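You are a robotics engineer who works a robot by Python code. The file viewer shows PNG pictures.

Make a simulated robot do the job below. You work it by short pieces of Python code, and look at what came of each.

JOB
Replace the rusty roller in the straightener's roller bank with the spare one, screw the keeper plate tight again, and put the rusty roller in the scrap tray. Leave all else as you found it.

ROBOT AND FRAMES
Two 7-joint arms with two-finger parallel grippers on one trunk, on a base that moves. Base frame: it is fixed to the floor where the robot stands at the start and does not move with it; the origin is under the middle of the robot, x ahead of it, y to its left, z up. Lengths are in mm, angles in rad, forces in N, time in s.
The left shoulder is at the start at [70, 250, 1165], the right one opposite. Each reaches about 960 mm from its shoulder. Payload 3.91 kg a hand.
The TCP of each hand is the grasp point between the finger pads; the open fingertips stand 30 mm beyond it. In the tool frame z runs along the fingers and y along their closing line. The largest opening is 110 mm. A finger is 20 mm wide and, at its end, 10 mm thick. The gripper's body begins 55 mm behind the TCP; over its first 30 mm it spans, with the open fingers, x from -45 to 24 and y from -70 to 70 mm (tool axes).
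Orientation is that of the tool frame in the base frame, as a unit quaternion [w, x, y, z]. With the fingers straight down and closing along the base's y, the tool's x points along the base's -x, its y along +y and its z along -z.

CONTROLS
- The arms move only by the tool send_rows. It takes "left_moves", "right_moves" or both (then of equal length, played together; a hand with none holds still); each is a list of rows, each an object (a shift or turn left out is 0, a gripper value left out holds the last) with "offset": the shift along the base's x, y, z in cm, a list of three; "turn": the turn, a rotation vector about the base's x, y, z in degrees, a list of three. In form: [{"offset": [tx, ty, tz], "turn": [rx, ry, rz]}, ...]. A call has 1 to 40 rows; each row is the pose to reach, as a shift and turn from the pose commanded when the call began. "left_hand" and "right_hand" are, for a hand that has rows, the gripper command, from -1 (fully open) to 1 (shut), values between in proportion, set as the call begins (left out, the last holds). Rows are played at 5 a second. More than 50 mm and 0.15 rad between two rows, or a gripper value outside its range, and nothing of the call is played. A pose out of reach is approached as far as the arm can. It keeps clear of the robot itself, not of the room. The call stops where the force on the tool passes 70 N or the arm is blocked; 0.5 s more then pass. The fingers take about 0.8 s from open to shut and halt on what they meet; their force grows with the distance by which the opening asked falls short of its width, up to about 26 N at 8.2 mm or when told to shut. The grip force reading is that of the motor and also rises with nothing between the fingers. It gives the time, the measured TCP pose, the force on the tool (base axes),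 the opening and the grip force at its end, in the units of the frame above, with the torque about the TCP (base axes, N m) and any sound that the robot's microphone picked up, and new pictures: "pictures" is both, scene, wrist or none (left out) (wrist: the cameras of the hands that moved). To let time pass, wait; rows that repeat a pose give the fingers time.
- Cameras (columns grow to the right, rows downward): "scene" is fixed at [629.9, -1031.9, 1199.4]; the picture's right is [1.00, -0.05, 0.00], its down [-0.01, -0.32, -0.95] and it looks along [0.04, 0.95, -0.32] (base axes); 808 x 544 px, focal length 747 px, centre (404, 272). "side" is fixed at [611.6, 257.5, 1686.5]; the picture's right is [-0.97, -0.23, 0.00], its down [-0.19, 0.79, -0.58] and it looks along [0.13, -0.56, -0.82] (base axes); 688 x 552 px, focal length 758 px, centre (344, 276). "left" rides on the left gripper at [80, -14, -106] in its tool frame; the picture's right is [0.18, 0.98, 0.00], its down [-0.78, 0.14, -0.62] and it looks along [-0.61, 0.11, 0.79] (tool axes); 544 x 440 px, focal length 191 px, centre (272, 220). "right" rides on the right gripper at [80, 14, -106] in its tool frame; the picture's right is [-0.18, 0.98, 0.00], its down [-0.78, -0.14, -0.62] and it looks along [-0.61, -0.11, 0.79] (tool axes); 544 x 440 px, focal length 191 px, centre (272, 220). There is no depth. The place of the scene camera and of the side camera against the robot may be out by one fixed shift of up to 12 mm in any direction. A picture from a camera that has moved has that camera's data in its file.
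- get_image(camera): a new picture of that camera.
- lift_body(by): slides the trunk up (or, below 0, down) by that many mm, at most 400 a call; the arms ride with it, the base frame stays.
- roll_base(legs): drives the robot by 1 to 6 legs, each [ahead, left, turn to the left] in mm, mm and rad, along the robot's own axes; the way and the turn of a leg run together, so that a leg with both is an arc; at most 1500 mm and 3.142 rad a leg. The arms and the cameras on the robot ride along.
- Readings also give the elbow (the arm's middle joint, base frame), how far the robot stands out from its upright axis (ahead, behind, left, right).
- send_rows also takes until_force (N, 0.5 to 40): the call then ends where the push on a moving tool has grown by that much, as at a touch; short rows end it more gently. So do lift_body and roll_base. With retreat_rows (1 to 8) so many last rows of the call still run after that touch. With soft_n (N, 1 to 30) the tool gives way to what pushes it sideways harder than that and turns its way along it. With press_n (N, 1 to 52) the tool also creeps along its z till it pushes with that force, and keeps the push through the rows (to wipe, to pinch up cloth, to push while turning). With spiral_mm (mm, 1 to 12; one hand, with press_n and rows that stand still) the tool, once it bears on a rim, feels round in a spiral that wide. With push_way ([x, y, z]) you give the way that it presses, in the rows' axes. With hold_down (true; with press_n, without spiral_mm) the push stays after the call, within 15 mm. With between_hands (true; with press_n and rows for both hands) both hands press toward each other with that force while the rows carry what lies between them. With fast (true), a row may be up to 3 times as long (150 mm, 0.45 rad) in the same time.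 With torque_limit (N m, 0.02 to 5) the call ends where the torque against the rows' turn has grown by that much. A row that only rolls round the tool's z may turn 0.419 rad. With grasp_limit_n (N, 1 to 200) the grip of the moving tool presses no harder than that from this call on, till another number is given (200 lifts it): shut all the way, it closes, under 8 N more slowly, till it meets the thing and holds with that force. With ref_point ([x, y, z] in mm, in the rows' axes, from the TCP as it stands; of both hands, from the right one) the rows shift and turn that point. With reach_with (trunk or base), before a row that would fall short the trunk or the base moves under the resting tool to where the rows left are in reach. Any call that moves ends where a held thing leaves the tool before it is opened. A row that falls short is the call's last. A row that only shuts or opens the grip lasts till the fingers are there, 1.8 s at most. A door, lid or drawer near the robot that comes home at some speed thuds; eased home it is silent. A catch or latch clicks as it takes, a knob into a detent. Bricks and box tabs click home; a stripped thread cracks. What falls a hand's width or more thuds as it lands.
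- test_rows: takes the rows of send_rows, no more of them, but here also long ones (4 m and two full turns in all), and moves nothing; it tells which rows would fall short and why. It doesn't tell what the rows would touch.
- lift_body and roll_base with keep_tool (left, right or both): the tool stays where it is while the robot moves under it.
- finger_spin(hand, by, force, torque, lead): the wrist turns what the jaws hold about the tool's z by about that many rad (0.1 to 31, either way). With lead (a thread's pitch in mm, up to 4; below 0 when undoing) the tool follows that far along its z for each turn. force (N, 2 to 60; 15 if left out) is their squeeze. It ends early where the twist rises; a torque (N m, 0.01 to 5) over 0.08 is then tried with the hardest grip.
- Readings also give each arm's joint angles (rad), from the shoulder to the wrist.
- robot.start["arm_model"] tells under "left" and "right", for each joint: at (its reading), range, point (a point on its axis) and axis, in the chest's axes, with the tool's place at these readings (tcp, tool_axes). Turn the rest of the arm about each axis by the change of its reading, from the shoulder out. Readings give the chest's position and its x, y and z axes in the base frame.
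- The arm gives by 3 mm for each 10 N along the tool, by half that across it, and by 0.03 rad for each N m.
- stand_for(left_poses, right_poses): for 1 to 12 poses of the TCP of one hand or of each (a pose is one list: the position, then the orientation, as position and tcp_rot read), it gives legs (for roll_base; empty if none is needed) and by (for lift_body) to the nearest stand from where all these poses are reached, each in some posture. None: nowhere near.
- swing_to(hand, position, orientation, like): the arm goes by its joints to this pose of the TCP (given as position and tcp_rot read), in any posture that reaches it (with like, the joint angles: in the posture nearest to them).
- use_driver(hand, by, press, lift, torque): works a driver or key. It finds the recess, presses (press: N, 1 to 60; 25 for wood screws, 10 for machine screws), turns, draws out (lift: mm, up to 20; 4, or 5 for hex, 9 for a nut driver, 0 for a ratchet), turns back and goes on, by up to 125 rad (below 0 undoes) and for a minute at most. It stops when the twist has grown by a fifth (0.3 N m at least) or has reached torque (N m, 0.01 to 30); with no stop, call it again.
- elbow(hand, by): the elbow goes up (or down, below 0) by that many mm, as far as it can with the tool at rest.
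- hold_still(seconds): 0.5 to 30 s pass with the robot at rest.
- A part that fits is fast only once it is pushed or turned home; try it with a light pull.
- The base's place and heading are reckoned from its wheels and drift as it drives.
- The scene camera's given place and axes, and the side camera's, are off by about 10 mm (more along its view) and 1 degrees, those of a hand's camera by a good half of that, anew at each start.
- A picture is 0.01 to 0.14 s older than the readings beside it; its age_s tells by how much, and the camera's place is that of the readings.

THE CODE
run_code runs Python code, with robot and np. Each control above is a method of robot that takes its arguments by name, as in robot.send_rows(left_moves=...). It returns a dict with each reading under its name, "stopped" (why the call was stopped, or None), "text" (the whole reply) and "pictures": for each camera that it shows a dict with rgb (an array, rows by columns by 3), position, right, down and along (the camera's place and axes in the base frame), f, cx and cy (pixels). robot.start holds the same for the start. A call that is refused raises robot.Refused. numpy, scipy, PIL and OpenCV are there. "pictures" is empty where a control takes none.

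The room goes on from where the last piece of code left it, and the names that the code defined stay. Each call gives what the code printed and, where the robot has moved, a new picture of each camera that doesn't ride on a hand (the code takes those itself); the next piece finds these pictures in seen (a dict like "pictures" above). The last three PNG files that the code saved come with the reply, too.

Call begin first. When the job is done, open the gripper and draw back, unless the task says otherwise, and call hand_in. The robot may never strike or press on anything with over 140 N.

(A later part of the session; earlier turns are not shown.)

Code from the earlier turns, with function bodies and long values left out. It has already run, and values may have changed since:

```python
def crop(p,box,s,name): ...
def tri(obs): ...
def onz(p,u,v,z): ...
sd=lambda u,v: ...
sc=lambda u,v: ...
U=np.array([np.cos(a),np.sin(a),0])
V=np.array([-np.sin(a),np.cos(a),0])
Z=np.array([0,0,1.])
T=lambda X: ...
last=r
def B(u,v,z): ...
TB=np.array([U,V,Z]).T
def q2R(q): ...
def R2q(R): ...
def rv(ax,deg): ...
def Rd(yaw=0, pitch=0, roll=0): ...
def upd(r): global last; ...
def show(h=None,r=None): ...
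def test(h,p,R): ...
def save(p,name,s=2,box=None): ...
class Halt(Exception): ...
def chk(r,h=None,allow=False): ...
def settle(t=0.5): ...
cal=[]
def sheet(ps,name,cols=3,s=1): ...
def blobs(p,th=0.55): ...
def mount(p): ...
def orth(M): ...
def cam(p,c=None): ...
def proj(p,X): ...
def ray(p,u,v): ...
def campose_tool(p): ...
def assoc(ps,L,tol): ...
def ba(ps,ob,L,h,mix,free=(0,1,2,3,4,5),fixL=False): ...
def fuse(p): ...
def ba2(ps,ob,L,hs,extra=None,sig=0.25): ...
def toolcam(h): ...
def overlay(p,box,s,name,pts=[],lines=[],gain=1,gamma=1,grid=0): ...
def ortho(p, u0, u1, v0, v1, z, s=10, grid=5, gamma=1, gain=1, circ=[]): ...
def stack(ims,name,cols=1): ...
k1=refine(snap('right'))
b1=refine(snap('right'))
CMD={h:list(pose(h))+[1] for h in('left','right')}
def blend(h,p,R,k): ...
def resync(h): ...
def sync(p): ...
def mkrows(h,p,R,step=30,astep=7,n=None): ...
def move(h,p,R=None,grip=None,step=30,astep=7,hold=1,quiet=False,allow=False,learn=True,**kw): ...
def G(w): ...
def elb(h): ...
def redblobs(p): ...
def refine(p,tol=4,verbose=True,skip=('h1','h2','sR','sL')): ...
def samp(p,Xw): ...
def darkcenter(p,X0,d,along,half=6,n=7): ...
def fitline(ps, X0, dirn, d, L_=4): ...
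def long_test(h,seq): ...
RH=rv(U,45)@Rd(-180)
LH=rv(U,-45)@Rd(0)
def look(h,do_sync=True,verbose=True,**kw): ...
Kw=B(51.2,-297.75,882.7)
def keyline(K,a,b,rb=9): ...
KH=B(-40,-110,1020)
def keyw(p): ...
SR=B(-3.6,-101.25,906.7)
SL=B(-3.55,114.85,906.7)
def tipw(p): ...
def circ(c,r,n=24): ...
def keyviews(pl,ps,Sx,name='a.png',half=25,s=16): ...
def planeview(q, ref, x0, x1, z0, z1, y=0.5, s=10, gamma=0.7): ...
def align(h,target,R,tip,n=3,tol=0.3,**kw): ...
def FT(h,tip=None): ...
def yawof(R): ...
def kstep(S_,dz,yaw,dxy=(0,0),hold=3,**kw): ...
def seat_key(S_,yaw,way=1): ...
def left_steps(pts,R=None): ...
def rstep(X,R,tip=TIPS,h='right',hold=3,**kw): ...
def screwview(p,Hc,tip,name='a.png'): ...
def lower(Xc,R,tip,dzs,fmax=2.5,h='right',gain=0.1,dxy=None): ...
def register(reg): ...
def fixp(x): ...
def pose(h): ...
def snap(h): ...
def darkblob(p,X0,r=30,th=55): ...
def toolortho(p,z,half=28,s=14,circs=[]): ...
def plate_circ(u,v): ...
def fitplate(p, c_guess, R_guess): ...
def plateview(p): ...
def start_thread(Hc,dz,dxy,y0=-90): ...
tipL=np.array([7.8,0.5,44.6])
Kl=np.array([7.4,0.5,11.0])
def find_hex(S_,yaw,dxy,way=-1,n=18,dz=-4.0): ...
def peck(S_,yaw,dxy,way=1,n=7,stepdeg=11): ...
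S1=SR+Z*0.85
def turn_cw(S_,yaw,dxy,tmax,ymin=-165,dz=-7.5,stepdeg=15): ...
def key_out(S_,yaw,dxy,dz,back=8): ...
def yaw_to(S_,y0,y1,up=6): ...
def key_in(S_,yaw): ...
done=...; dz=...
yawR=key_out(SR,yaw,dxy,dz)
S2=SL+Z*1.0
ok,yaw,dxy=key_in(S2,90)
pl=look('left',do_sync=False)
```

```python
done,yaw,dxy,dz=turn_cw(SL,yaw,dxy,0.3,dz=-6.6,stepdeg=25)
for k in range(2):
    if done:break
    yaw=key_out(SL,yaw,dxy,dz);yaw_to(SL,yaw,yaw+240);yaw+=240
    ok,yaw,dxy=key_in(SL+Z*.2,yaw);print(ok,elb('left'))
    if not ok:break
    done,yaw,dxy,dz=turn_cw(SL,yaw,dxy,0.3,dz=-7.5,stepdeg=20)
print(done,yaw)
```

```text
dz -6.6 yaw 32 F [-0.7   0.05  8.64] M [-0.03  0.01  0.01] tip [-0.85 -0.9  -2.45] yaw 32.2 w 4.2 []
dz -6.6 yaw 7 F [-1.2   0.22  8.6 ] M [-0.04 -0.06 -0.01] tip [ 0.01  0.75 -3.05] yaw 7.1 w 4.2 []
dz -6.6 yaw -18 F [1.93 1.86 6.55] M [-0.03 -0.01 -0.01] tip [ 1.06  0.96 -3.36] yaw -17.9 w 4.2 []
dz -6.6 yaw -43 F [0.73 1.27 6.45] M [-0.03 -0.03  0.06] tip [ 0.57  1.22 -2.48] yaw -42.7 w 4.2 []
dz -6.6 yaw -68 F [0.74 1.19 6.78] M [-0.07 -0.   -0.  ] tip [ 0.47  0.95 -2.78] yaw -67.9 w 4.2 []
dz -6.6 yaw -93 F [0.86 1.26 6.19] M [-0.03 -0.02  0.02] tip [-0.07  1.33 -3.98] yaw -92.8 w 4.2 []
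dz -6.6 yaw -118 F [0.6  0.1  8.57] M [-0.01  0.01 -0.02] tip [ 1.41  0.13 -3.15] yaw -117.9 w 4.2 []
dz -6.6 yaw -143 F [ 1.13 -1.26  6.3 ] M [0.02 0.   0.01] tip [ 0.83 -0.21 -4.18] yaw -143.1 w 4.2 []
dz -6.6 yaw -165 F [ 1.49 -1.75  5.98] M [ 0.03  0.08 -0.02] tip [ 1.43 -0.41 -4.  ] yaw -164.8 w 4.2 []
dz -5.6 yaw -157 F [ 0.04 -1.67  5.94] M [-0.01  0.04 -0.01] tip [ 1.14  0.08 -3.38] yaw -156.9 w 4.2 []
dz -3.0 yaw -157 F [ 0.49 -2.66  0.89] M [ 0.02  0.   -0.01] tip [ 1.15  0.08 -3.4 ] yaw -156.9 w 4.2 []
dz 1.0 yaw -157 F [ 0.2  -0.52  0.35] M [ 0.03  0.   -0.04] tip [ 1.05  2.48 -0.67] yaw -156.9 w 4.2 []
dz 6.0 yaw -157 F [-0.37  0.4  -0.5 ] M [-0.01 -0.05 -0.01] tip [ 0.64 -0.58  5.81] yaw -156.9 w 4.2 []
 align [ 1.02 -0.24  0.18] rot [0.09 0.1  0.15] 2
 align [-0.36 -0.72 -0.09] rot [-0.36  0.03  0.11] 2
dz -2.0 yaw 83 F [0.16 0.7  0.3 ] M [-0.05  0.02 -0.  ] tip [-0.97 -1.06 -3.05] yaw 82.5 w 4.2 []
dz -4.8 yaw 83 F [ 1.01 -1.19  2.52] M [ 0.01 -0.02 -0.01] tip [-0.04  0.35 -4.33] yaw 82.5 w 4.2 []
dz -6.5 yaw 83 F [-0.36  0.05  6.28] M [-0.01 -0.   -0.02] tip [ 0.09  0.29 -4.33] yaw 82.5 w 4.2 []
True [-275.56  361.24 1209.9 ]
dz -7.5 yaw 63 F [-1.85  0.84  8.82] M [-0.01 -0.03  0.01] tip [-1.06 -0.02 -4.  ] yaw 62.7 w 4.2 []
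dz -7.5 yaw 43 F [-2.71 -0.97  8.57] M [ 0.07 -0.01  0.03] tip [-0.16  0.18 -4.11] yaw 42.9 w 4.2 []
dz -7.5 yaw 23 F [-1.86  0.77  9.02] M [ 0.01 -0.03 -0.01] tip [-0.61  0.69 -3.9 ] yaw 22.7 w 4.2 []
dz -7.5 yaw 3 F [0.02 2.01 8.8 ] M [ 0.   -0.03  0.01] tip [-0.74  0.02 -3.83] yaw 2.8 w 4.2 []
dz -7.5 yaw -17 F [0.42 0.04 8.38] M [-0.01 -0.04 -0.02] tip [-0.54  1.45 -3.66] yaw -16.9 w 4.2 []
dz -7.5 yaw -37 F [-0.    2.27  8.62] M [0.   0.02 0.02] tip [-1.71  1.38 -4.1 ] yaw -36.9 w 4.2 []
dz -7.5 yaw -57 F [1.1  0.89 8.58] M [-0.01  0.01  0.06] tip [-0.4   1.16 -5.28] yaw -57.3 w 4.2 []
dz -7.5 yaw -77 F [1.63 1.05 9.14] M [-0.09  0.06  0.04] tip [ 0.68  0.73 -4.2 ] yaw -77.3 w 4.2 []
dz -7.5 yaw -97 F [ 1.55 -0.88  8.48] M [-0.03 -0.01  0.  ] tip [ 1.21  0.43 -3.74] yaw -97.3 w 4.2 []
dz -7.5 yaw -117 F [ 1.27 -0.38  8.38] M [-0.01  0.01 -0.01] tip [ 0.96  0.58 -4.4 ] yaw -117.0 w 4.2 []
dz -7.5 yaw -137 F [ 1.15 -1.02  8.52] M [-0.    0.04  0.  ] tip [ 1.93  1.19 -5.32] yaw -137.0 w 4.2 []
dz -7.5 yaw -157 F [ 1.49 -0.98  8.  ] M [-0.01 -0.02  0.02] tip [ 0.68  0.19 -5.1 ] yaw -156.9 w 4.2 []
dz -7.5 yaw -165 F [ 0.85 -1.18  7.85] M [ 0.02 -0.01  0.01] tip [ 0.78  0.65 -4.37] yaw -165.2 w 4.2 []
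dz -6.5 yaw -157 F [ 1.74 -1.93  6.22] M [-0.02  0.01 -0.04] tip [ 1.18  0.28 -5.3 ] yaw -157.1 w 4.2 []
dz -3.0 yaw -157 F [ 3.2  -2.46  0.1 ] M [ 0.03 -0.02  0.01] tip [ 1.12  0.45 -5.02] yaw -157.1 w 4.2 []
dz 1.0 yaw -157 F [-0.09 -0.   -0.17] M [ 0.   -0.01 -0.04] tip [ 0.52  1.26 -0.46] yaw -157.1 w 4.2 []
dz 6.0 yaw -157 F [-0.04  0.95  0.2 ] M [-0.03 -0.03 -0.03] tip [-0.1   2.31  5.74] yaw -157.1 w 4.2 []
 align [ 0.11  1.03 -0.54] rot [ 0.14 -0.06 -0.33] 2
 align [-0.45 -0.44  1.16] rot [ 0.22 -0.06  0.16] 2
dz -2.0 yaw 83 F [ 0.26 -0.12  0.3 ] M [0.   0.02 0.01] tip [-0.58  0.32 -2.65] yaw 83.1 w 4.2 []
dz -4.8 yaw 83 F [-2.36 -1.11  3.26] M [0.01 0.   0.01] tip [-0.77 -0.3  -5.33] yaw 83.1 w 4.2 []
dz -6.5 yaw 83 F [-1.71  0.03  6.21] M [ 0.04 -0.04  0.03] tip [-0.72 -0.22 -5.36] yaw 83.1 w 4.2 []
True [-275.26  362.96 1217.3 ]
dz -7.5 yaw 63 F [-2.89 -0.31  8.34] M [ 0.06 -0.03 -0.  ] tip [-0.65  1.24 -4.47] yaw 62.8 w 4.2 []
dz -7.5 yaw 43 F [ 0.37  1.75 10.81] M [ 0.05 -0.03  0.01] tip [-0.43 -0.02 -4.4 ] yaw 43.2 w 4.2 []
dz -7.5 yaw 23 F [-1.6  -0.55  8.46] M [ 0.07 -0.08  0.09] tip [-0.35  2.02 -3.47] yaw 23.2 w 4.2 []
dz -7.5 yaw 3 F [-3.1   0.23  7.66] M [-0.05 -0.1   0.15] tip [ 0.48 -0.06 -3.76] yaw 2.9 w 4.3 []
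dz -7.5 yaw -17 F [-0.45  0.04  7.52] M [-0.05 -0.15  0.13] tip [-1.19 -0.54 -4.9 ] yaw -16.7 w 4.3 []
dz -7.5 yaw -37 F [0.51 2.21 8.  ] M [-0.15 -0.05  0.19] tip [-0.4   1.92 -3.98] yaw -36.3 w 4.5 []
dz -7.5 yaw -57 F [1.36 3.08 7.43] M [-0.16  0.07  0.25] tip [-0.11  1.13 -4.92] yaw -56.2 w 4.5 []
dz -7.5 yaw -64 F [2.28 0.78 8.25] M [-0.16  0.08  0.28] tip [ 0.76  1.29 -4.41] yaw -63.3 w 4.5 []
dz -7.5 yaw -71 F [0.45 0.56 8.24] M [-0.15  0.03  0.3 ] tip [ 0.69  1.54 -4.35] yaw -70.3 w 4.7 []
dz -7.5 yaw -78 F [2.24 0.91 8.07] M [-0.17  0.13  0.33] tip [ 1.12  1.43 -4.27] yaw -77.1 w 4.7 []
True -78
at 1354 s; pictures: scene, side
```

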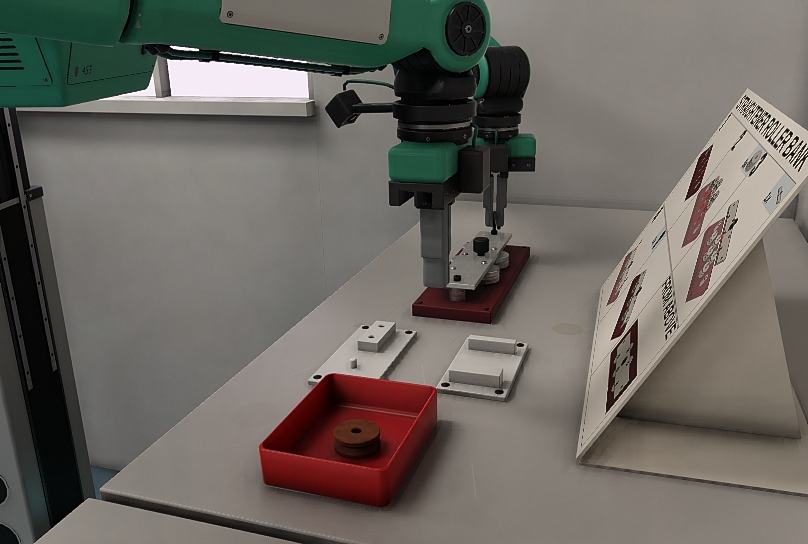

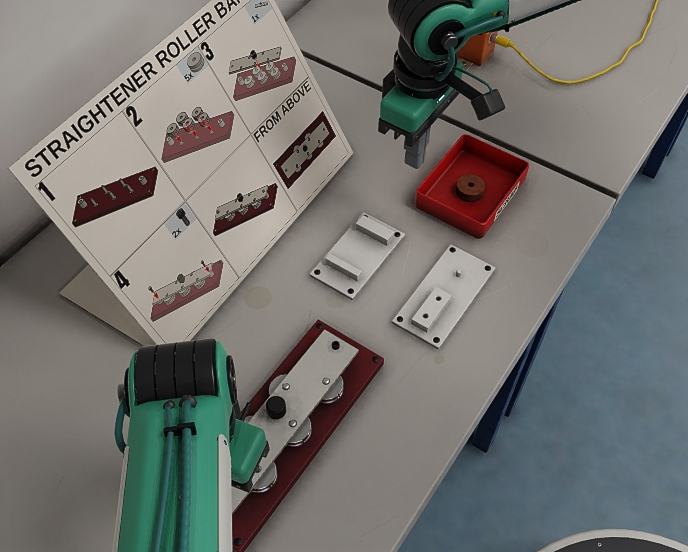

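```python
def finish(S_,yaw,dxy,dz,tmax=0.40):
    hist=[]
    for i in range(12):
        yaw-=5;F,M=kstep(S_,dz,yaw,dxy);dxy+=F[:2]*0.07;hist.append(M[2])
        if (len(hist)>1 and np.mean(hist[-2:])>tmax) or last['left_gripper_width']>5.5 or (len(hist)>2 and M[2]<max(hist)-0.12):break
    return yaw,dxy
yaw,dxy=finish(SL,yaw,dxy,dz);print(last['text'][-200:])
kstep(SL,dz,yaw+5,dxy)
```

```text
dz -7.5 yaw -83 F [0.67 0.34 8.3 ] M [-0.09  0.09  0.29] tip [ 1.36  1.3  -4.29] yaw -82.3 w 4.7 []
dz -7.5 yaw -88 F [-0.34  0.88 10.46] M [-0.14  0.15  0.39] tip [-0.22  0.09 -4.57] yaw -86.9 w 4.8 []
dz -7.5 yaw -93 F [-0.29  0.15  7.44] M [-0.11  0.17  0.41] tip [ 0.53  1.45 -5.17] yaw -92.0 w 4.9 []
dz -7.5 yaw -98 F [ 0.69 -0.81  7.45] M [-0.06  0.21  0.43] tip [ 0.86  1.38 -5.16] yaw -97.0 w 5.2 []
 13.1, -0.162]
stands out: [692.0, 290.0, 486.0, 647.0]
chest position: [167.1, 11.5, 1319.7]
chest axes: [[0.9862, -0.1656, -0.0036], [0.1656, 0.9862, 0.0009], [0.0035, -0.0015, 1.0]]
stops so far: 1
dz -7.5 yaw -93 F [-1.18 -0.23  7.78] M [0.08 0.04 0.06] tip [ 0.56  1.38 -5.26] yaw -92.8 w 4.2 []
at 1360 s; pictures: scene, side
```

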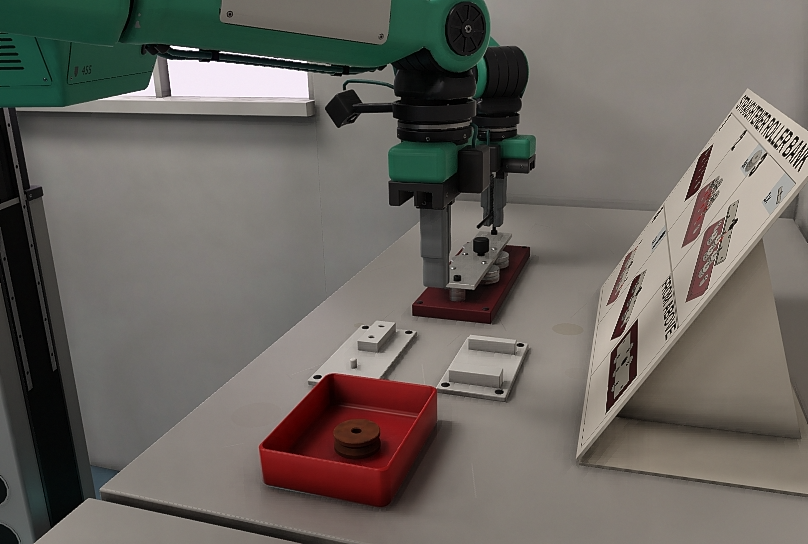

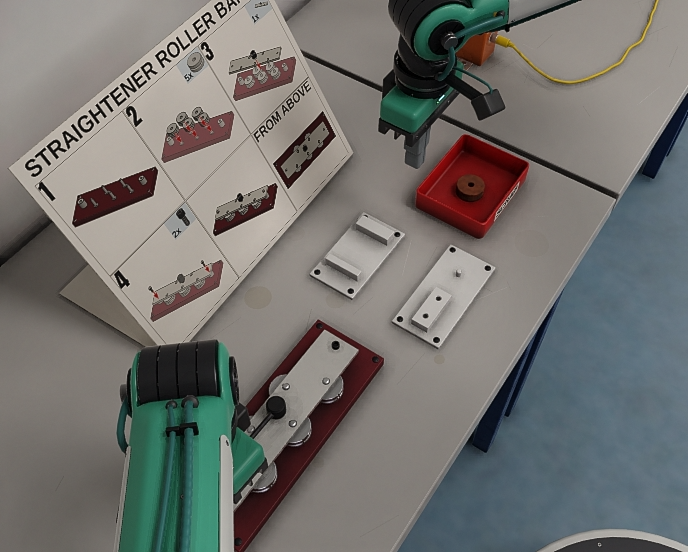

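```python
yawL=key_out(SL,yaw,dxy,dz,back=12);yaw_to(SL,yawL,0,up=12)
move('left',SL+Z*50-Rd(0)@tipL,Rd(0),quiet=True)
move('left',SR+Z*50-Rd(40)@tipL,Rd(40),quiet=True)
move('left',SR+Z*10-Rd(83)@tipL,Rd(83),quiet=True,step=15)
ok,yaw,dxy=key_in(SR,83);print(ok,yaw)
if ok:
    done,yaw,dxy,dz=turn_cw(SR,yaw,dxy,0.3,dz=-7.7,stepdeg=15)
    if done:
        yaw,dxy=finish(SR,yaw,dxy,dz);print(last['text'][-100:]);kstep(SR,dz,yaw+5,dxy)
```

```text
dz -6.5 yaw -86 F [-0.06 -0.47  3.89] M [-0.03 -0.    0.01] tip [ 1.12  1.5  -4.85] yaw -86.3 w 4.2 []
dz -3.0 yaw -86 F [1.69 0.28 0.03] M [ 0.01 -0.04 -0.03] tip [ 0.92  1.12 -3.85] yaw -86.1 w 4.2 []
dz 1.0 yaw -86 F [-0.49 -0.19  0.55] M [ 0.02 -0.04 -0.  ] tip [-1.05  0.73 -1.36] yaw -86.0 w 4.2 []
dz 6.0 yaw -86 F [ 0.17 -1.01 -0.8 ] M [ 0.05 -0.01  0.  ] tip [0.31 1.36 5.44] yaw -86.0 w 4.2 []
 align [ 0.13  0.58 -0.14] rot [-0.    0.14 -0.15] 6
 align [-0.2  -0.05 -0.17] rot [-0.13 -0.11  0.12] 6
dz -2.0 yaw 83 F [-0.75  0.57  0.3 ] M [-0.04 -0.04  0.01] tip [-0.46  0.75 -2.7 ] yaw 83.1 w 4.2 []
dz -4.8 yaw 83 F [-0.23 -0.15  1.26] M [ 0.01  0.04 -0.01] tip [ 0.73 -1.01 -4.09] yaw 83.1 w 4.2 []
dz -6.5 yaw 83 F [ 0.8  -0.97  3.82] M [-0.    0.02  0.01] tip [ 0.69 -1.07 -4.05] yaw 83.1 w 4.2 []
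dz -8.0 yaw 83 F [-2.19  0.11  7.09] M [ 0.01 -0.01 -0.  ] tip [ 0.84 -0.94 -4.06] yaw 83.0 w 4.2 []
True 83
dz -7.7 yaw 68 F [-2.03  0.06  7.17] M [-0.01 -0.04  0.11] tip [-1.18  0.07 -5.18] yaw 68.4 w 4.2 []
dz -7.7 yaw 53 F [-2.36  3.13  6.57] M [-0.05 -0.09  0.13] tip [-1.22  0.11 -4.89] yaw 53.4 w 4.3 []
dz -7.7 yaw 38 F [-1.41  1.67  6.59] M [-0.09 -0.13  0.23] tip [-1.16 -0.05 -4.98] yaw 38.5 w 4.3 []
dz -7.7 yaw 31 F [-1.03  1.56  5.9 ] M [-0.08 -0.1   0.19] tip [-1.5   0.41 -3.57] yaw 31.5 w 4.3 []
dz -7.7 yaw 16 F [-2.17  2.54  6.57] M [-0.09 -0.09  0.19] tip [-0.18  0.09 -5.56] yaw 16.8 w 4.5 []
dz -7.7 yaw 1 F [-2.67  2.78  7.08] M [-0.13 -0.12  0.28] tip [-0.87  0.58 -4.97] yaw 1.6 w 4.5 []
dz -7.7 yaw -6 F [-0.    2.88  6.7 ] M [-0.12 -0.01  0.22] tip [-0.05  2.   -4.49] yaw -5.2 w 4.5 []
dz -7.7 yaw -13 F [1.03 0.7  6.21] M [-0.11 -0.03  0.31] tip [-0.06  2.15 -4.51] yaw -12.2 w 4.4 []
dz -7.7 yaw -20 F [0.54 1.21 6.44] M [-0.11 -0.    0.37] tip [-0.26  1.81 -4.5 ] yaw -19.0 w 4.5 []
dz -7.7 yaw -25 F [0.75 1.18 6.92] M [-0.22 -0.06  0.39] tip [-0.28  1.89 -4.48] yaw -23.8 w 4.5 []
dz -7.7 yaw -30 F [2.8  0.66 6.48] M [-0.19  0.07  0.44] tip [-0.19  1.14 -4.41] yaw -29.3 w 5.0 []
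axes: [[0.9862, -0.1656, -0.0041], [0.1656, 0.9862, 0.0015], [0.0038, -0.0022, 1.0]]
stops so far: 1
dz -7.7 yaw -25 F [-1.02  1.23  6.82] M [ 0.   -0.01  0.  ] tip [-0.23  1.   -4.46] yaw -25.0 w 4.4 []
at 1396 s; pictures: scene, side
```

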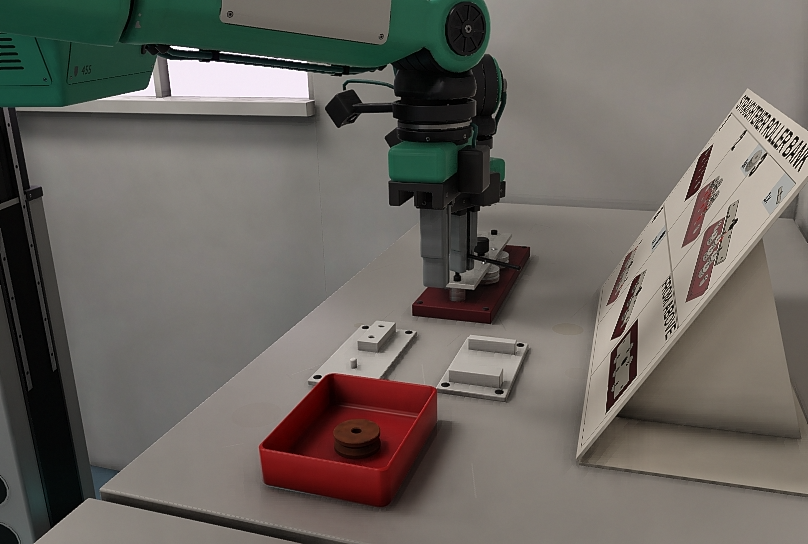

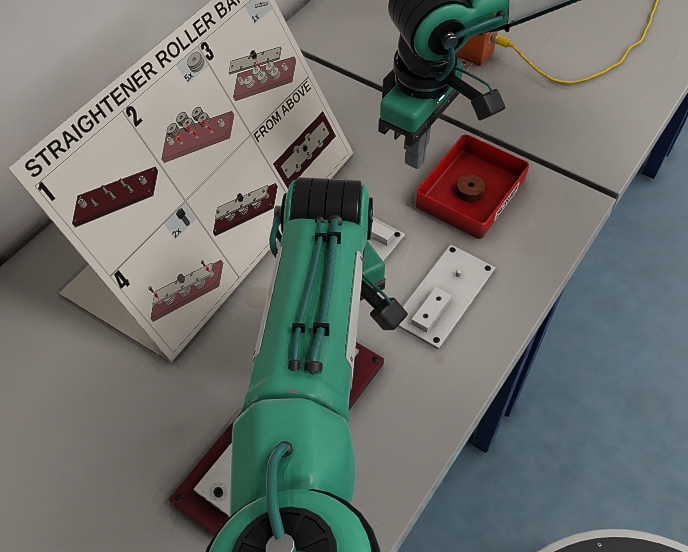

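```python
yawR=key_out(SR,yaw,dxy,dz,back=12);yaw_to(SR,yawR,0,up=12)
move('left',SR+Z*50-Rd(0)@tipL,Rd(0),quiet=True)
move('left',SL+Z*50-Rd(20)@tipL,Rd(20),quiet=True)
move('left',SL+Z*10-Rd(34)@tipL,Rd(34),quiet=True,step=15)
ok,yaw,dxy=key_in(SL,34);print(ok,yaw)
if ok:
    for i in range(8):
        yaw-=3;F,M=kstep(SL,-7.7,yaw,dxy);dxy+=F[:2]*0.07
        if M[2]>0.36 or last['left_gripper_width']>5.3:break
    kstep(SL,-7.7,yaw+5,dxy)
    yawL=key_out(SL,yaw,dxy,-7.7,back=11)
move('left',SL+Z*50-Rd(0)@tipL,Rd(0),quiet=True,step=15)
```

```text
dz -6.7 yaw -18 F [ 2.14 -0.13  3.9 ] M [-0.02  0.01  0.01] tip [-1.29  0.86 -4.78] yaw -18.2 w 4.4 []
dz -3.0 yaw -18 F [ 0.04 -0.35 -0.65] M [ 0.03  0.01 -0.01] tip [-0.61  1.3  -3.46] yaw -18.1 w 4.4 []
dz 1.0 yaw -18 F [ 0.14 -0.22  0.09] M [-0.03 -0.03 -0.01] tip [-0.34  0.87  1.44] yaw -18.1 w 4.4 []
dz 6.0 yaw -18 F [-0.23  0.88 -0.5 ] M [-0.05 -0.   -0.  ] tip [0.16 0.96 6.44] yaw -18.1 w 4.4 []
 align [-0.87  1.21 -0.55] rot [ 0.18 -0.14  0.24] 1
 align [-0.8   1.26 -0.44] rot [ 0.18 -0.14  0.24] 1
dz -2.0 yaw 34 F [0.41 0.05 0.5 ] M [-0.02  0.07  0.02] tip [-1.09  0.45 -1.93] yaw 34.2 w 4.4 []
dz -4.8 yaw 34 F [ 0.09 -0.87 -0.19] M [-0.01 -0.01  0.01] tip [-1.09  0.45 -4.93] yaw 34.2 w 4.4 []
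dz -6.5 yaw 34 F [-1.46 -0.51  3.74] M [-0.04  0.03 -0.04] tip [-1.06  0.45 -4.98] yaw 34.1 w 4.4 []
dz -8.0 yaw 34 F [-0.78  0.27  6.5 ] M [-0.05  0.04 -0.02] tip [-0.91  0.34 -5.01] yaw 34.1 w 4.4 []
True 34
dz -7.7 yaw 31 F [-0.56 -0.49  6.13] M [ 0.04 -0.03 -0.01] tip [-1.07  0.37 -4.97] yaw 30.9 w 4.4 []
dz -7.7 yaw 28 F [-0.53 -0.29  5.99] M [ 0.01 -0.05  0.01] tip [-0.63  1.67 -4.55] yaw 28.3 w 4.4 []
dz -7.7 yaw 25 F [-1.26  0.41  8.39] M [-0.01 -0.06  0.22] tip [-0.45  1.66 -4.6 ] yaw 25.5 w 4.5 []
dz -7.7 yaw 22 F [-2.74  2.43  8.95] M [-0.13 -0.24  0.4 ] tip [-0.38  1.78 -4.7 ] yaw 22.9 w 4.9 []
dz -7.7 yaw 27 F [-1.18  0.91  6.44] M [ 0.01 -0.04  0.03] tip [-0.42  1.65 -4.67] yaw 26.9 w 4.4 []
dz -6.7 yaw 33 F [-0.75  0.14  4.15] M [ 0.01  0.   -0.01] tip [-0.24  1.6  -4.7 ] yaw 33.0 w 4.4 []
dz -3.0 yaw 33 F [-0.4  -0.07  0.23] M [ 0.01 -0.07  0.01] tip [-0.04 -0.56 -3.7 ] yaw 33.0 w 4.4 []
dz 1.0 yaw 33 F [ 0.32  0.05 -0.39] M [ 0.02  0.07 -0.01] tip [-1.83  0.99  0.5 ] yaw 33.0 w 4.4 []
dz 6.0 yaw 33 F [ 0.22 -0.02 -0.5 ] M [ 0.01  0.01 -0.  ] tip [-0.64  0.71  6.3 ] yaw 33.0 w 4.4 []
at 1419 s; pictures: scene, side
```

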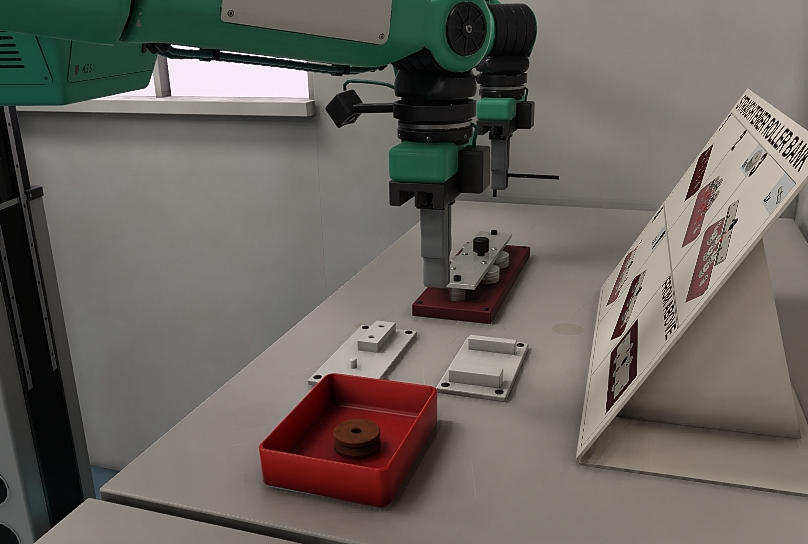

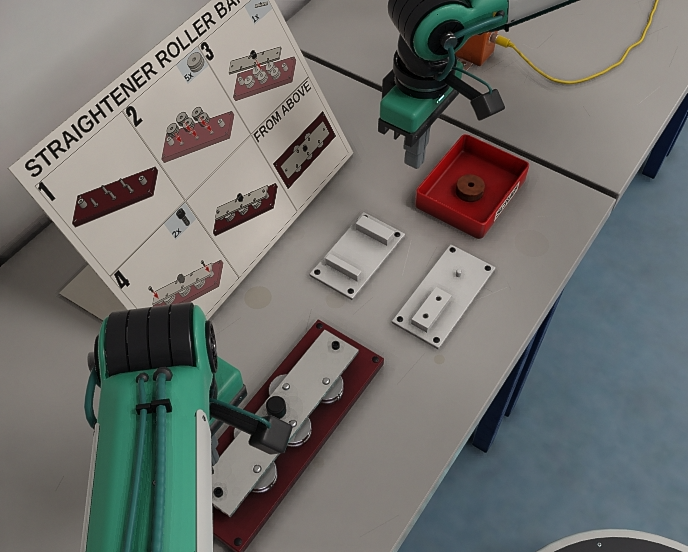

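```python
move('left',B(-10,0,1030),Rd(0),quiet=True)
move('left',KH-LH@Kl,LH,quiet=True);print(elb('left'))
move('right',B(0,-330,1050),Rd(-90),quiet=True,grip=G(30))
move('right',B(0,-330,1050),Rd(-180),quiet=True)
Kr0=np.array([-54.5,0,23.5])
print(test('right',KH-RH@(Kr0+[0,0,50]),RH))
move('right',KH-RH@(Kr0+[0,0,90]),RH,quiet=True)
move('right',KH-RH@(Kr0+[0,0,40]),RH,quiet=True,step=15,until_force=5)
pl=look('left');pr=look('right')
stack([planeview(pr,pl,-95,25,-10,62,s=12)],'a.png')
overlay(pr,(170,100,370,270),5,'b.png',lines=[proj(cam(pr),keyline(pl['tp']+pl['tR']@Kl,-pl['tR'][:,0],pl['tR'][:,2]))],gamma=.7);
```

```text
[-264.55  322.51 1170.5 ]
every row is in reach
refined ['kb1', 'kb3', 'sb1', 'sb2', 'sb3', 'sb4', 'r1'] [-0.15 -0.78  0.16] max 0.16 tcp [ -32.   -102.42 1028.48]
refined ['kb2', 'kb3', 'sb2', 'sb3', 'r1', 'r2'] [0.71 0.31 0.14] max 0.08 tcp [  12.62 -155.75 1065.78]
at 1434 s; pictures: scene, side, a.png, b.png
```

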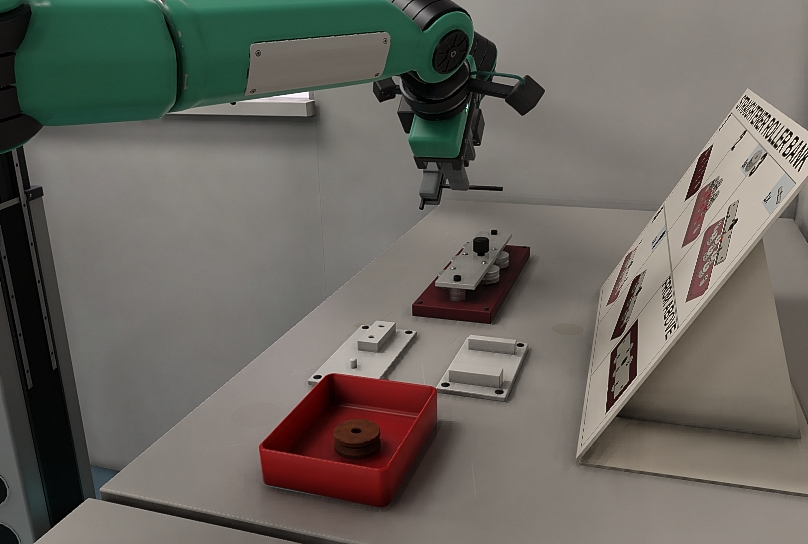

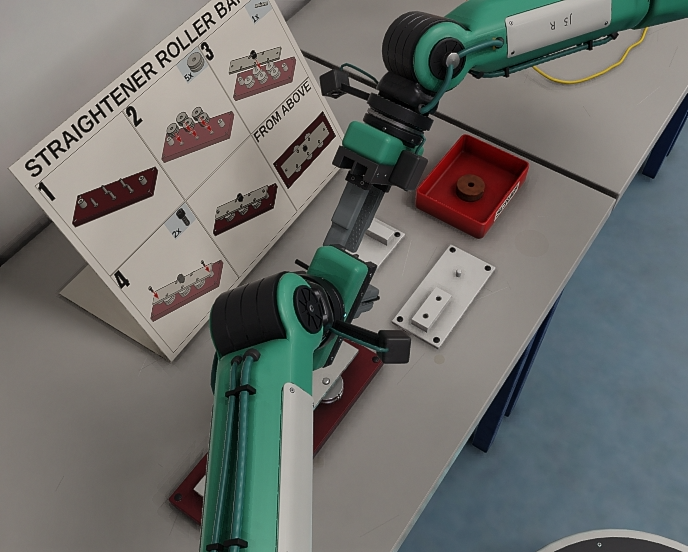

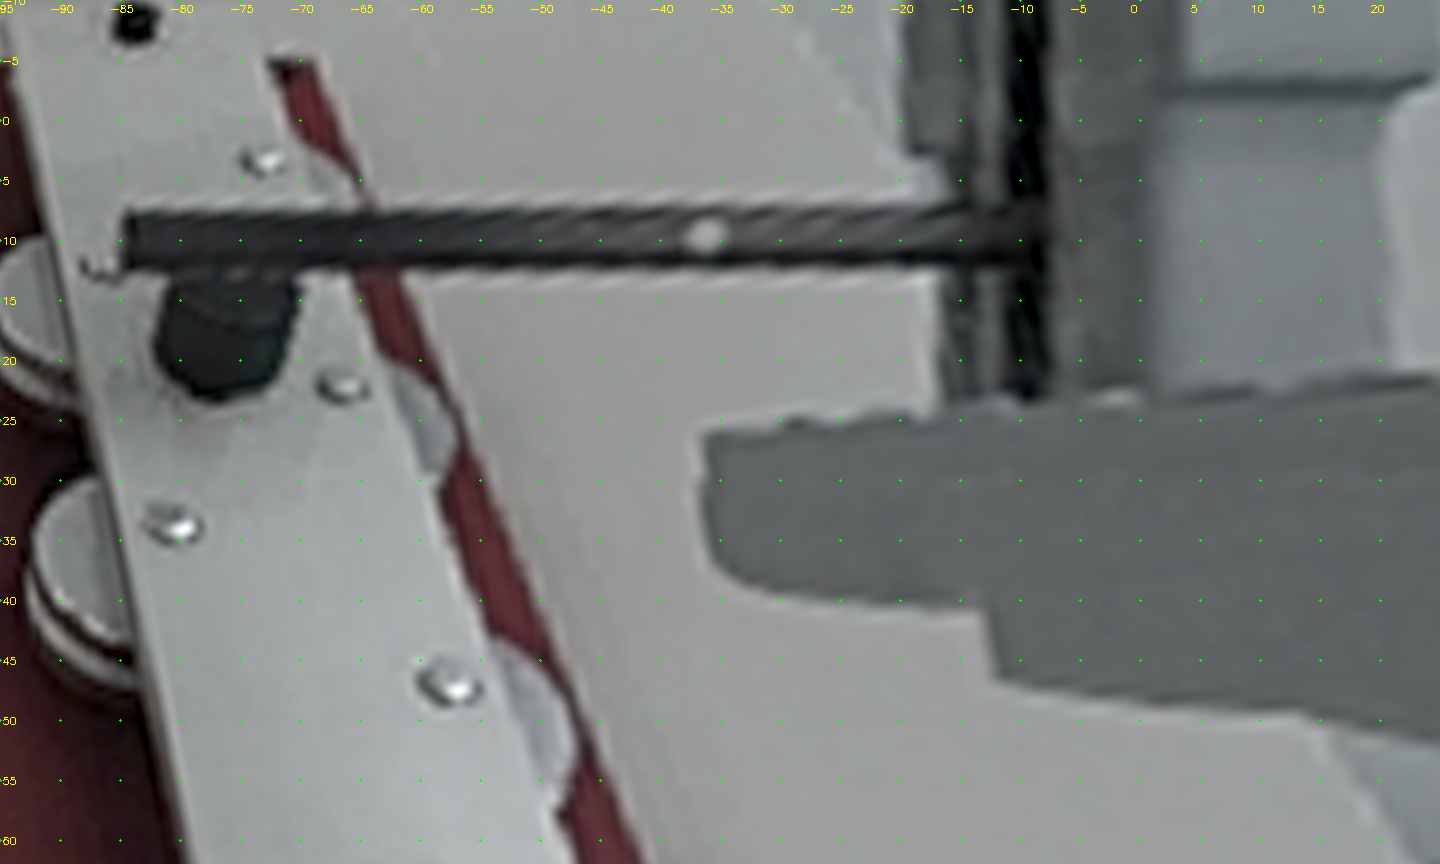

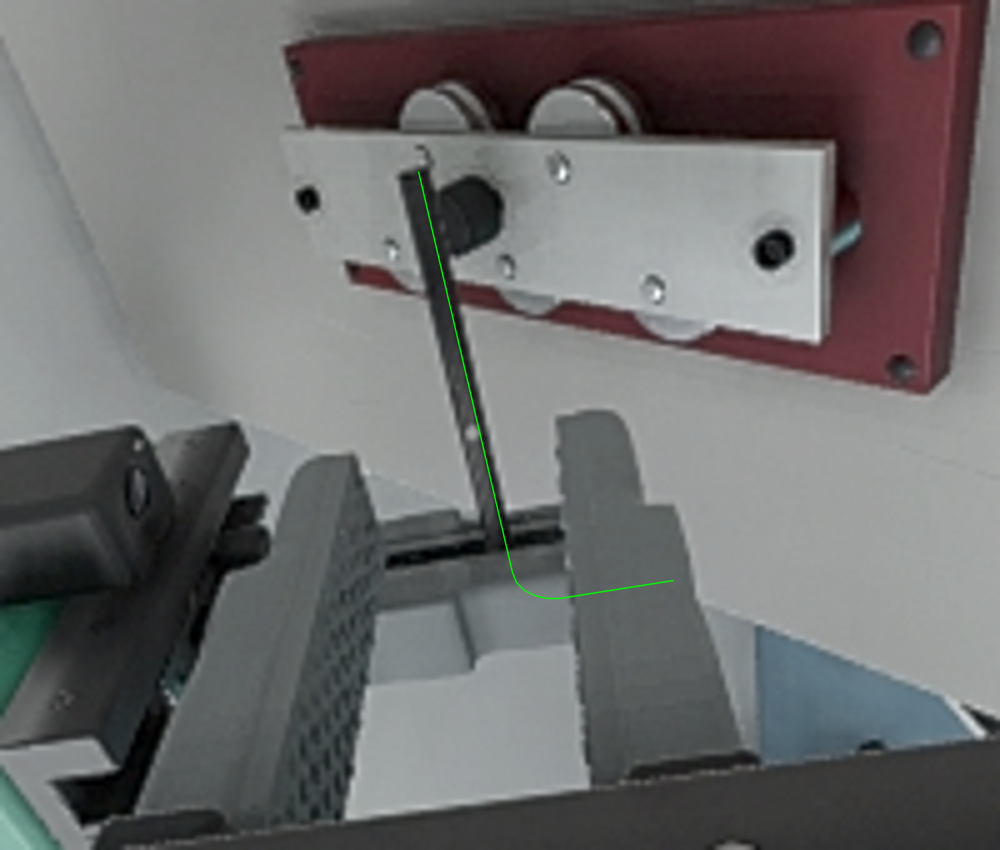

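```python
Kl=np.array([7.4,0.5,9.6])
K=pl['tp']+pl['tR']@Kl;a_=-pl['tR'][:,0];b_=pl['tR'][:,2];b_=rv(pl['tR'][:,1],0.3)@b_;a_=rv(pl['tR'][:,1],0.3)@a_
RH2=orth(np.array([a_,b_,np.cross(a_,b_)]).T)
move('right',K-RH2@Kr0,RH2,step=8,until_force=5,quiet=True,learn=False)
pr=look('right');print(pr['tR'].T@(K-pr['tp']))
move('right',K-RH2@Kr0,RH2,quiet=True,learn=False)
move('right',None,grip=1,hold=6,learn=False,grasp_limit_n=200);show('left')
pr=look('right',do_sync=False)
Kr=pr['tR'].T@(K-pr['tp']);Kr[1]=0;ar=np.array([1.,0,0]);br=np.array([0,1.,0]);print(Kr)
overlay(pr,(170,100,370,270),5,'b.png',lines=[proj(cam(pr),keyline(*keyw(pr)))],gamma=.7);
```

```text
refined ['kb2', 'kb3', 'sb2', 'sb3', 'r1', 'r2'] [-0.17  0.15  0.56] max 0.08 tcp [  15.86 -125.42 1038.85]
[-55.4    0.83  23.7 ]
right T [  15.   -126.42 1037.2 ] z [ 0.    0.7  -0.71] x [ 1.   -0.01 -0.  ] F [-1.03  0.46 -0.2 ] M [-0.02 -0.05  0.01] w 4.6 g 25.9 q [ 1.03  0.8  -1.23  1.76 -1.52  0.9   0.95]
["right joints allow a turn about the tool's z of: [2.094, -3.84]", 'stops so far: 1']
left T [ -32.34 -104.1  1028.1 ] z [ 0.   -0.71 -0.7 ] x [-1.    0.   -0.01] F [ 0.27  0.42 -0.3 ] M [-0.01  0.02 -0.01] w 4.4 g 25.6 q [ 1.14  0.38 -1.4   1.57  1.69 -0.96  0.78]
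["right joints allow a turn about the tool's z of: [2.094, -3.84]", 'stops so far: 1']
refined ['kb2', 'kb3', 'sb2', 'sb3', 'r1', 'r2'] [ 0.56 -0.25  0.3 ] max 0.1 tcp [  15.37 -125.42 1037.31]
[-54.76   0.    22.96]
at 1439 s; pictures: scene, side, b.png
```

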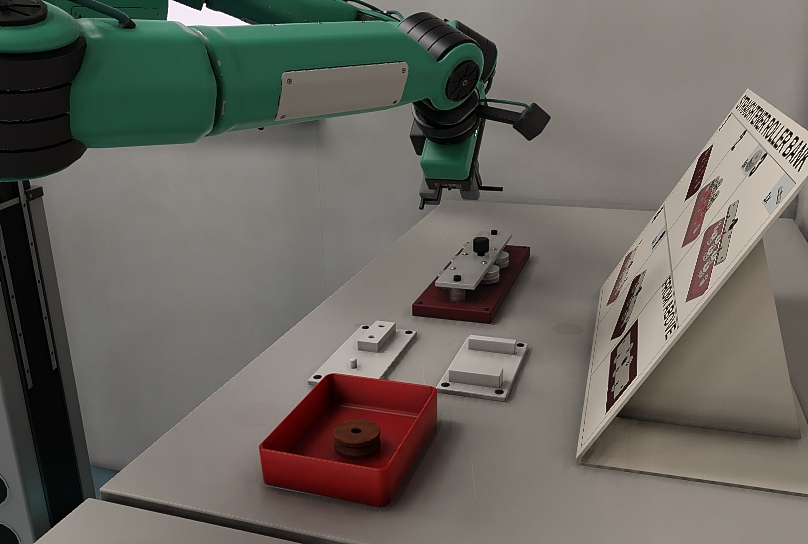

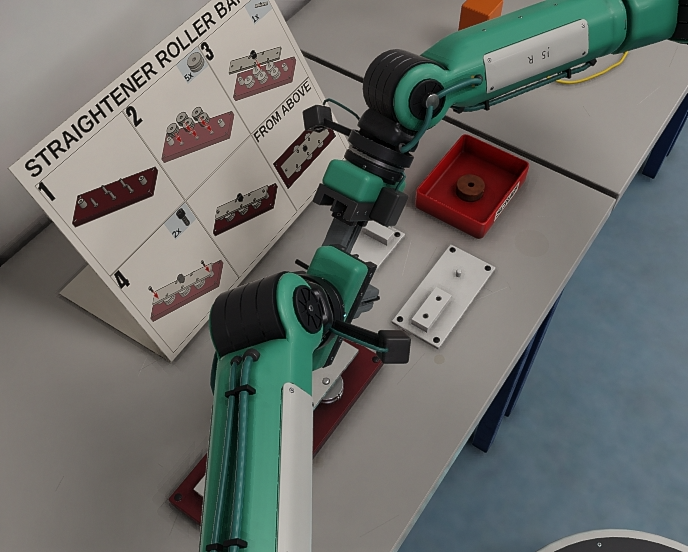

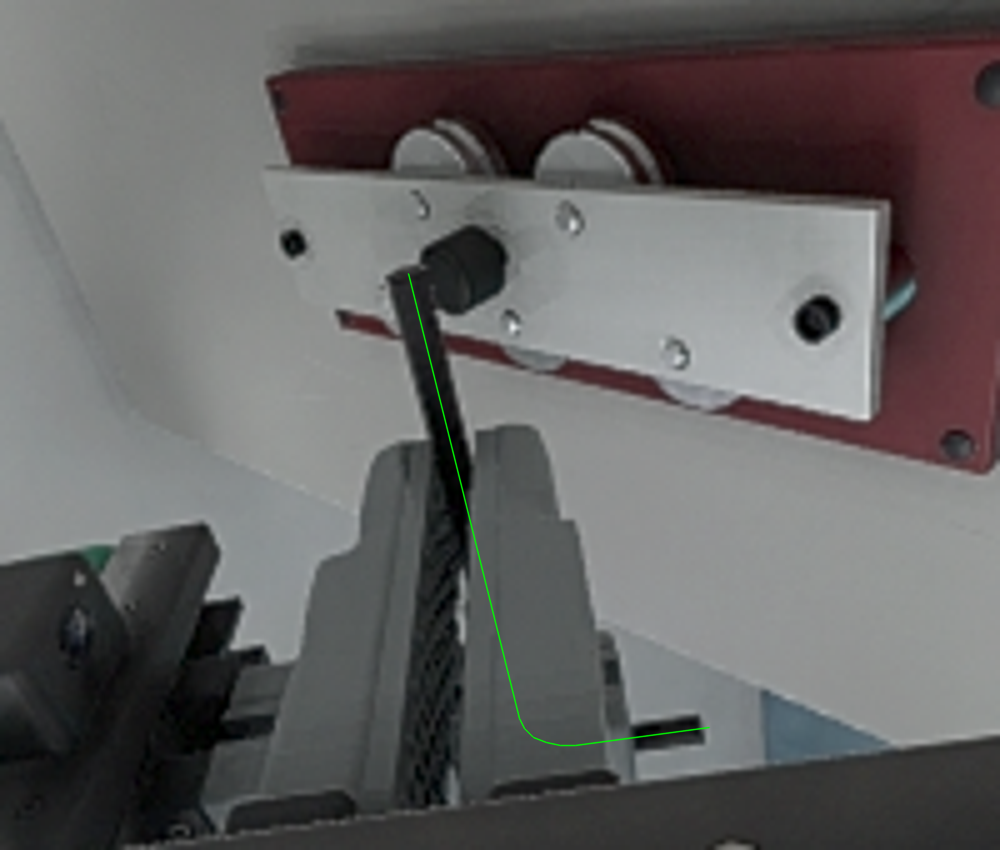

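```python
move('left',None,grip=G(34),hold=4,learn=False,quiet=True)
move('left',CMD['left'][0]-LH[:,2]*75,step=15,quiet=True);print(elb('left'))
move('left',B(-30,40,1130),Rd(0),quiet=True);print(elb('left'))
move('right',B(10,-200,1040),Rd(-180),quiet=True)
move('right',B(40,-235,1000),Rd(-90),quiet=True)
move('right',Kw+Z*30-Rd(-90)@Kr,Rd(-90),quiet=True,step=15)
pr=align('right',Kw+Z*8,Rd(-90),Kr,n=2,until_force=3)
print(last['right_gripper_width'])
overlay(pr,(180,90,360,260),5,'b.png',lines=[proj(cam(pr),keyline(*keyw(pr)))],gamma=.8);
```

```text
[-284.61  359.16 1195.  ]
[-239.75  341.35 1329.3 ]
 align [ 0.78 -0.86 -0.59] rot [-0.09 -0.38 -0.02] 7
 align [0.45 0.43 0.04] rot [0.21 0.29 0.  ] 7
4.6
at 1455 s; pictures: scene, side, b.png
```

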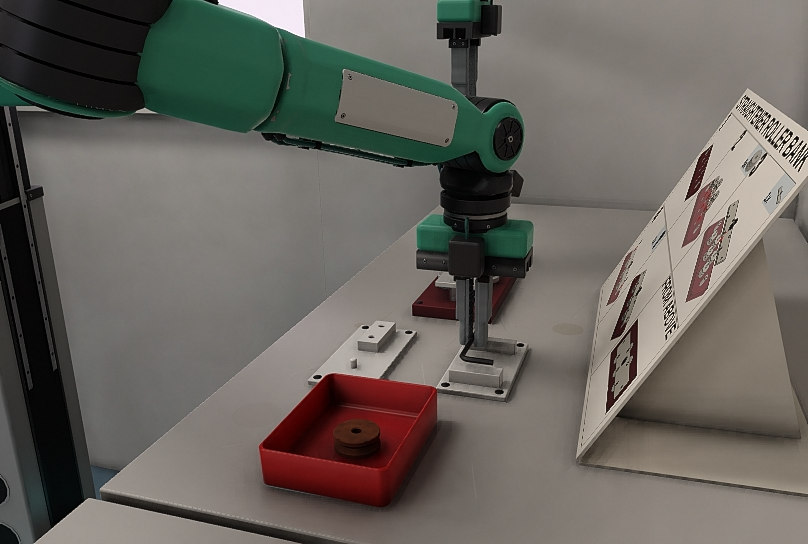

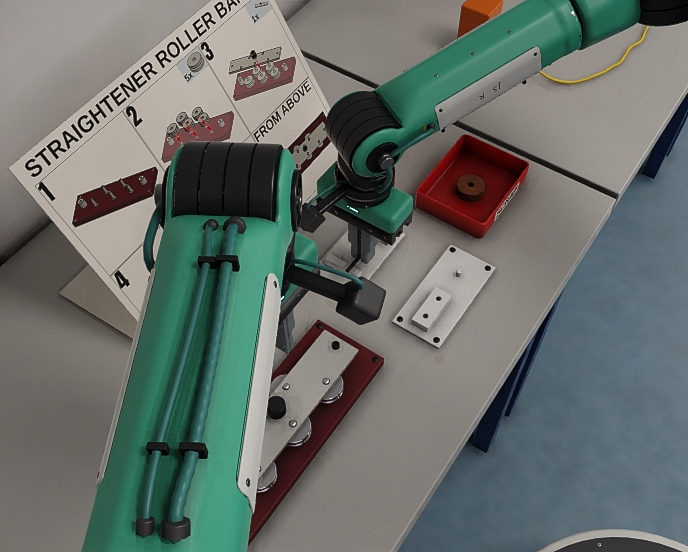

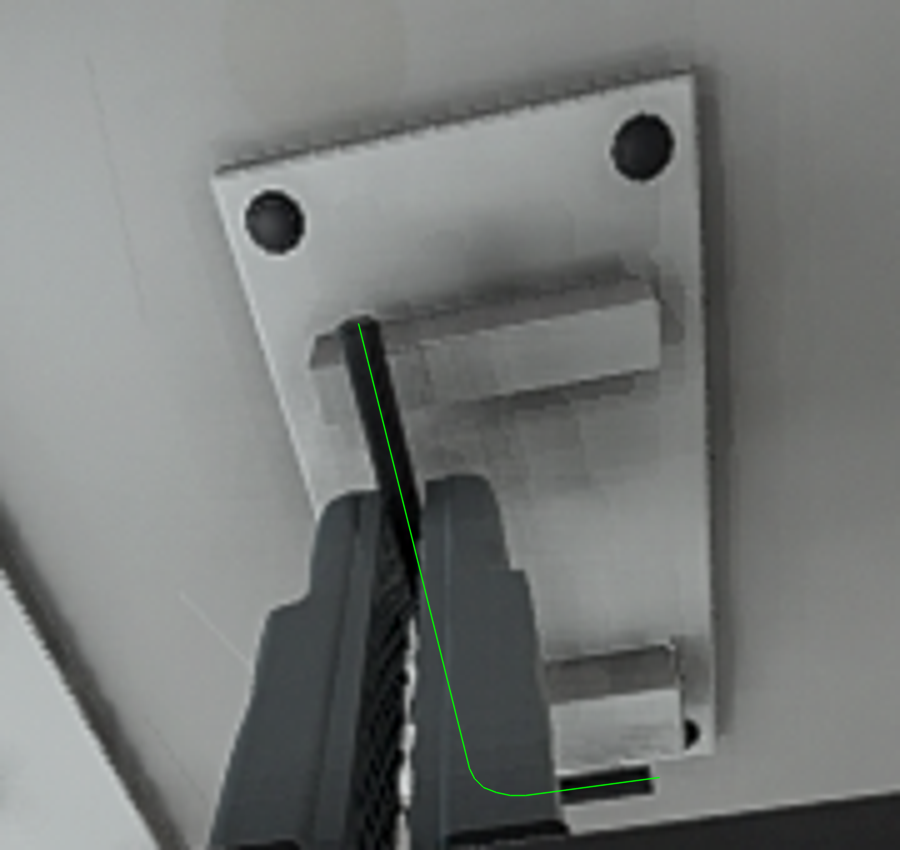

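```python
dz,F,dxy=lower(Kw,Rd(-90),Kr,(4,2,1,0,-1,-2),fmax=0.9,gain=0)
move('right',None,grip=G(22),hold=4,learn=False,quiet=True)
move('right',B(51,-243,975),Rd(-90),quiet=True,step=10)
move('right',B(90,-250,965),Rd(0,10),quiet=True)
f1=look('right')
move('left',B(-60,100,1230),Rd(0),quiet=True,grip=-1);print(elb('left'))
move('right',B(20,-120,1000),Rd(0),quiet=True,grip=-1)
move('right',B(40,-10,985),Rd(0),quiet=True)
f2=look('right')
move('right',B(-80,-10,985),Rd(0,30),quiet=True)
move('right',B(-80,-10,960),Rd(0,30),quiet=True)
f3=look('right')
stack([ortho(p,40,100,-315,-190,883,s=9) for p in (k1,f1)],'a.png')
stack([ortho(x,-55,45,-135,150,900.7,s=5,grid=10) for x in (cal[1],f2)],'b.png')
stack([overlay(q,(130,90,440,240),5,None,gamma=.8) for q in (b1,f3)],'c.png')
```

```text
to [  51.2  -297.75  886.7 ] F [ 0.2  -0.2   0.17] M [ 0.02 -0.01 -0.01] at [  50.67 -297.11  885.94] w 4.6 []
to [  51.2  -297.75  884.7 ] F [-0.1  -0.01 -0.3 ] M [-0.05 -0.04 -0.02] at [  51.02 -295.8   885.04] w 4.6 []
to [  51.2  -297.75  883.7 ] F [ 0.25 -0.34 -0.33] M [-0.03  0.03  0.02] at [  51.31 -297.94  883.74] w 4.6 []
to [  51.2  -297.75  882.7 ] F [-0.1   0.17 -0.13] M [-0.    0.    0.02] at [  51.2  -297.73  883.37] w 4.6 []
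to [  51.2  -297.75  881.7 ] F [ 0.06 -0.16  0.79] M [ 0.07 -0.03  0.01] at [  50.31 -296.21  881.67] w 4.6 []
to [  51.2  -297.75  880.7 ] F [-0.35 -1.04  2.84] M [ 0.26 -0.02  0.02] at [  51.33 -295.68  882.48] w 4.6 []
refined ['kb1', 'kb2', 'kb3', 'r2'] [ 0.16 -0.34 -0.32] max 0.06 tcp [  89.26 -249.65  965.13]
[-284.34  393.33 1372.7 ]
refined ['kb1', 'kb2', 'kb3', 'sb3', 'r1', 'r2', 'r3', 'r4'] [-0.42 -0.6   0.03] max 0.21 tcp [ 38.78 -11.16 984.79]
refined ['r3'] [-0.51 -0.07 -0.79] max 0.05 tcp [-80.05  -7.02 960.55]
at 1476 s; pictures: scene, side, a.png, b.png, c.png
```

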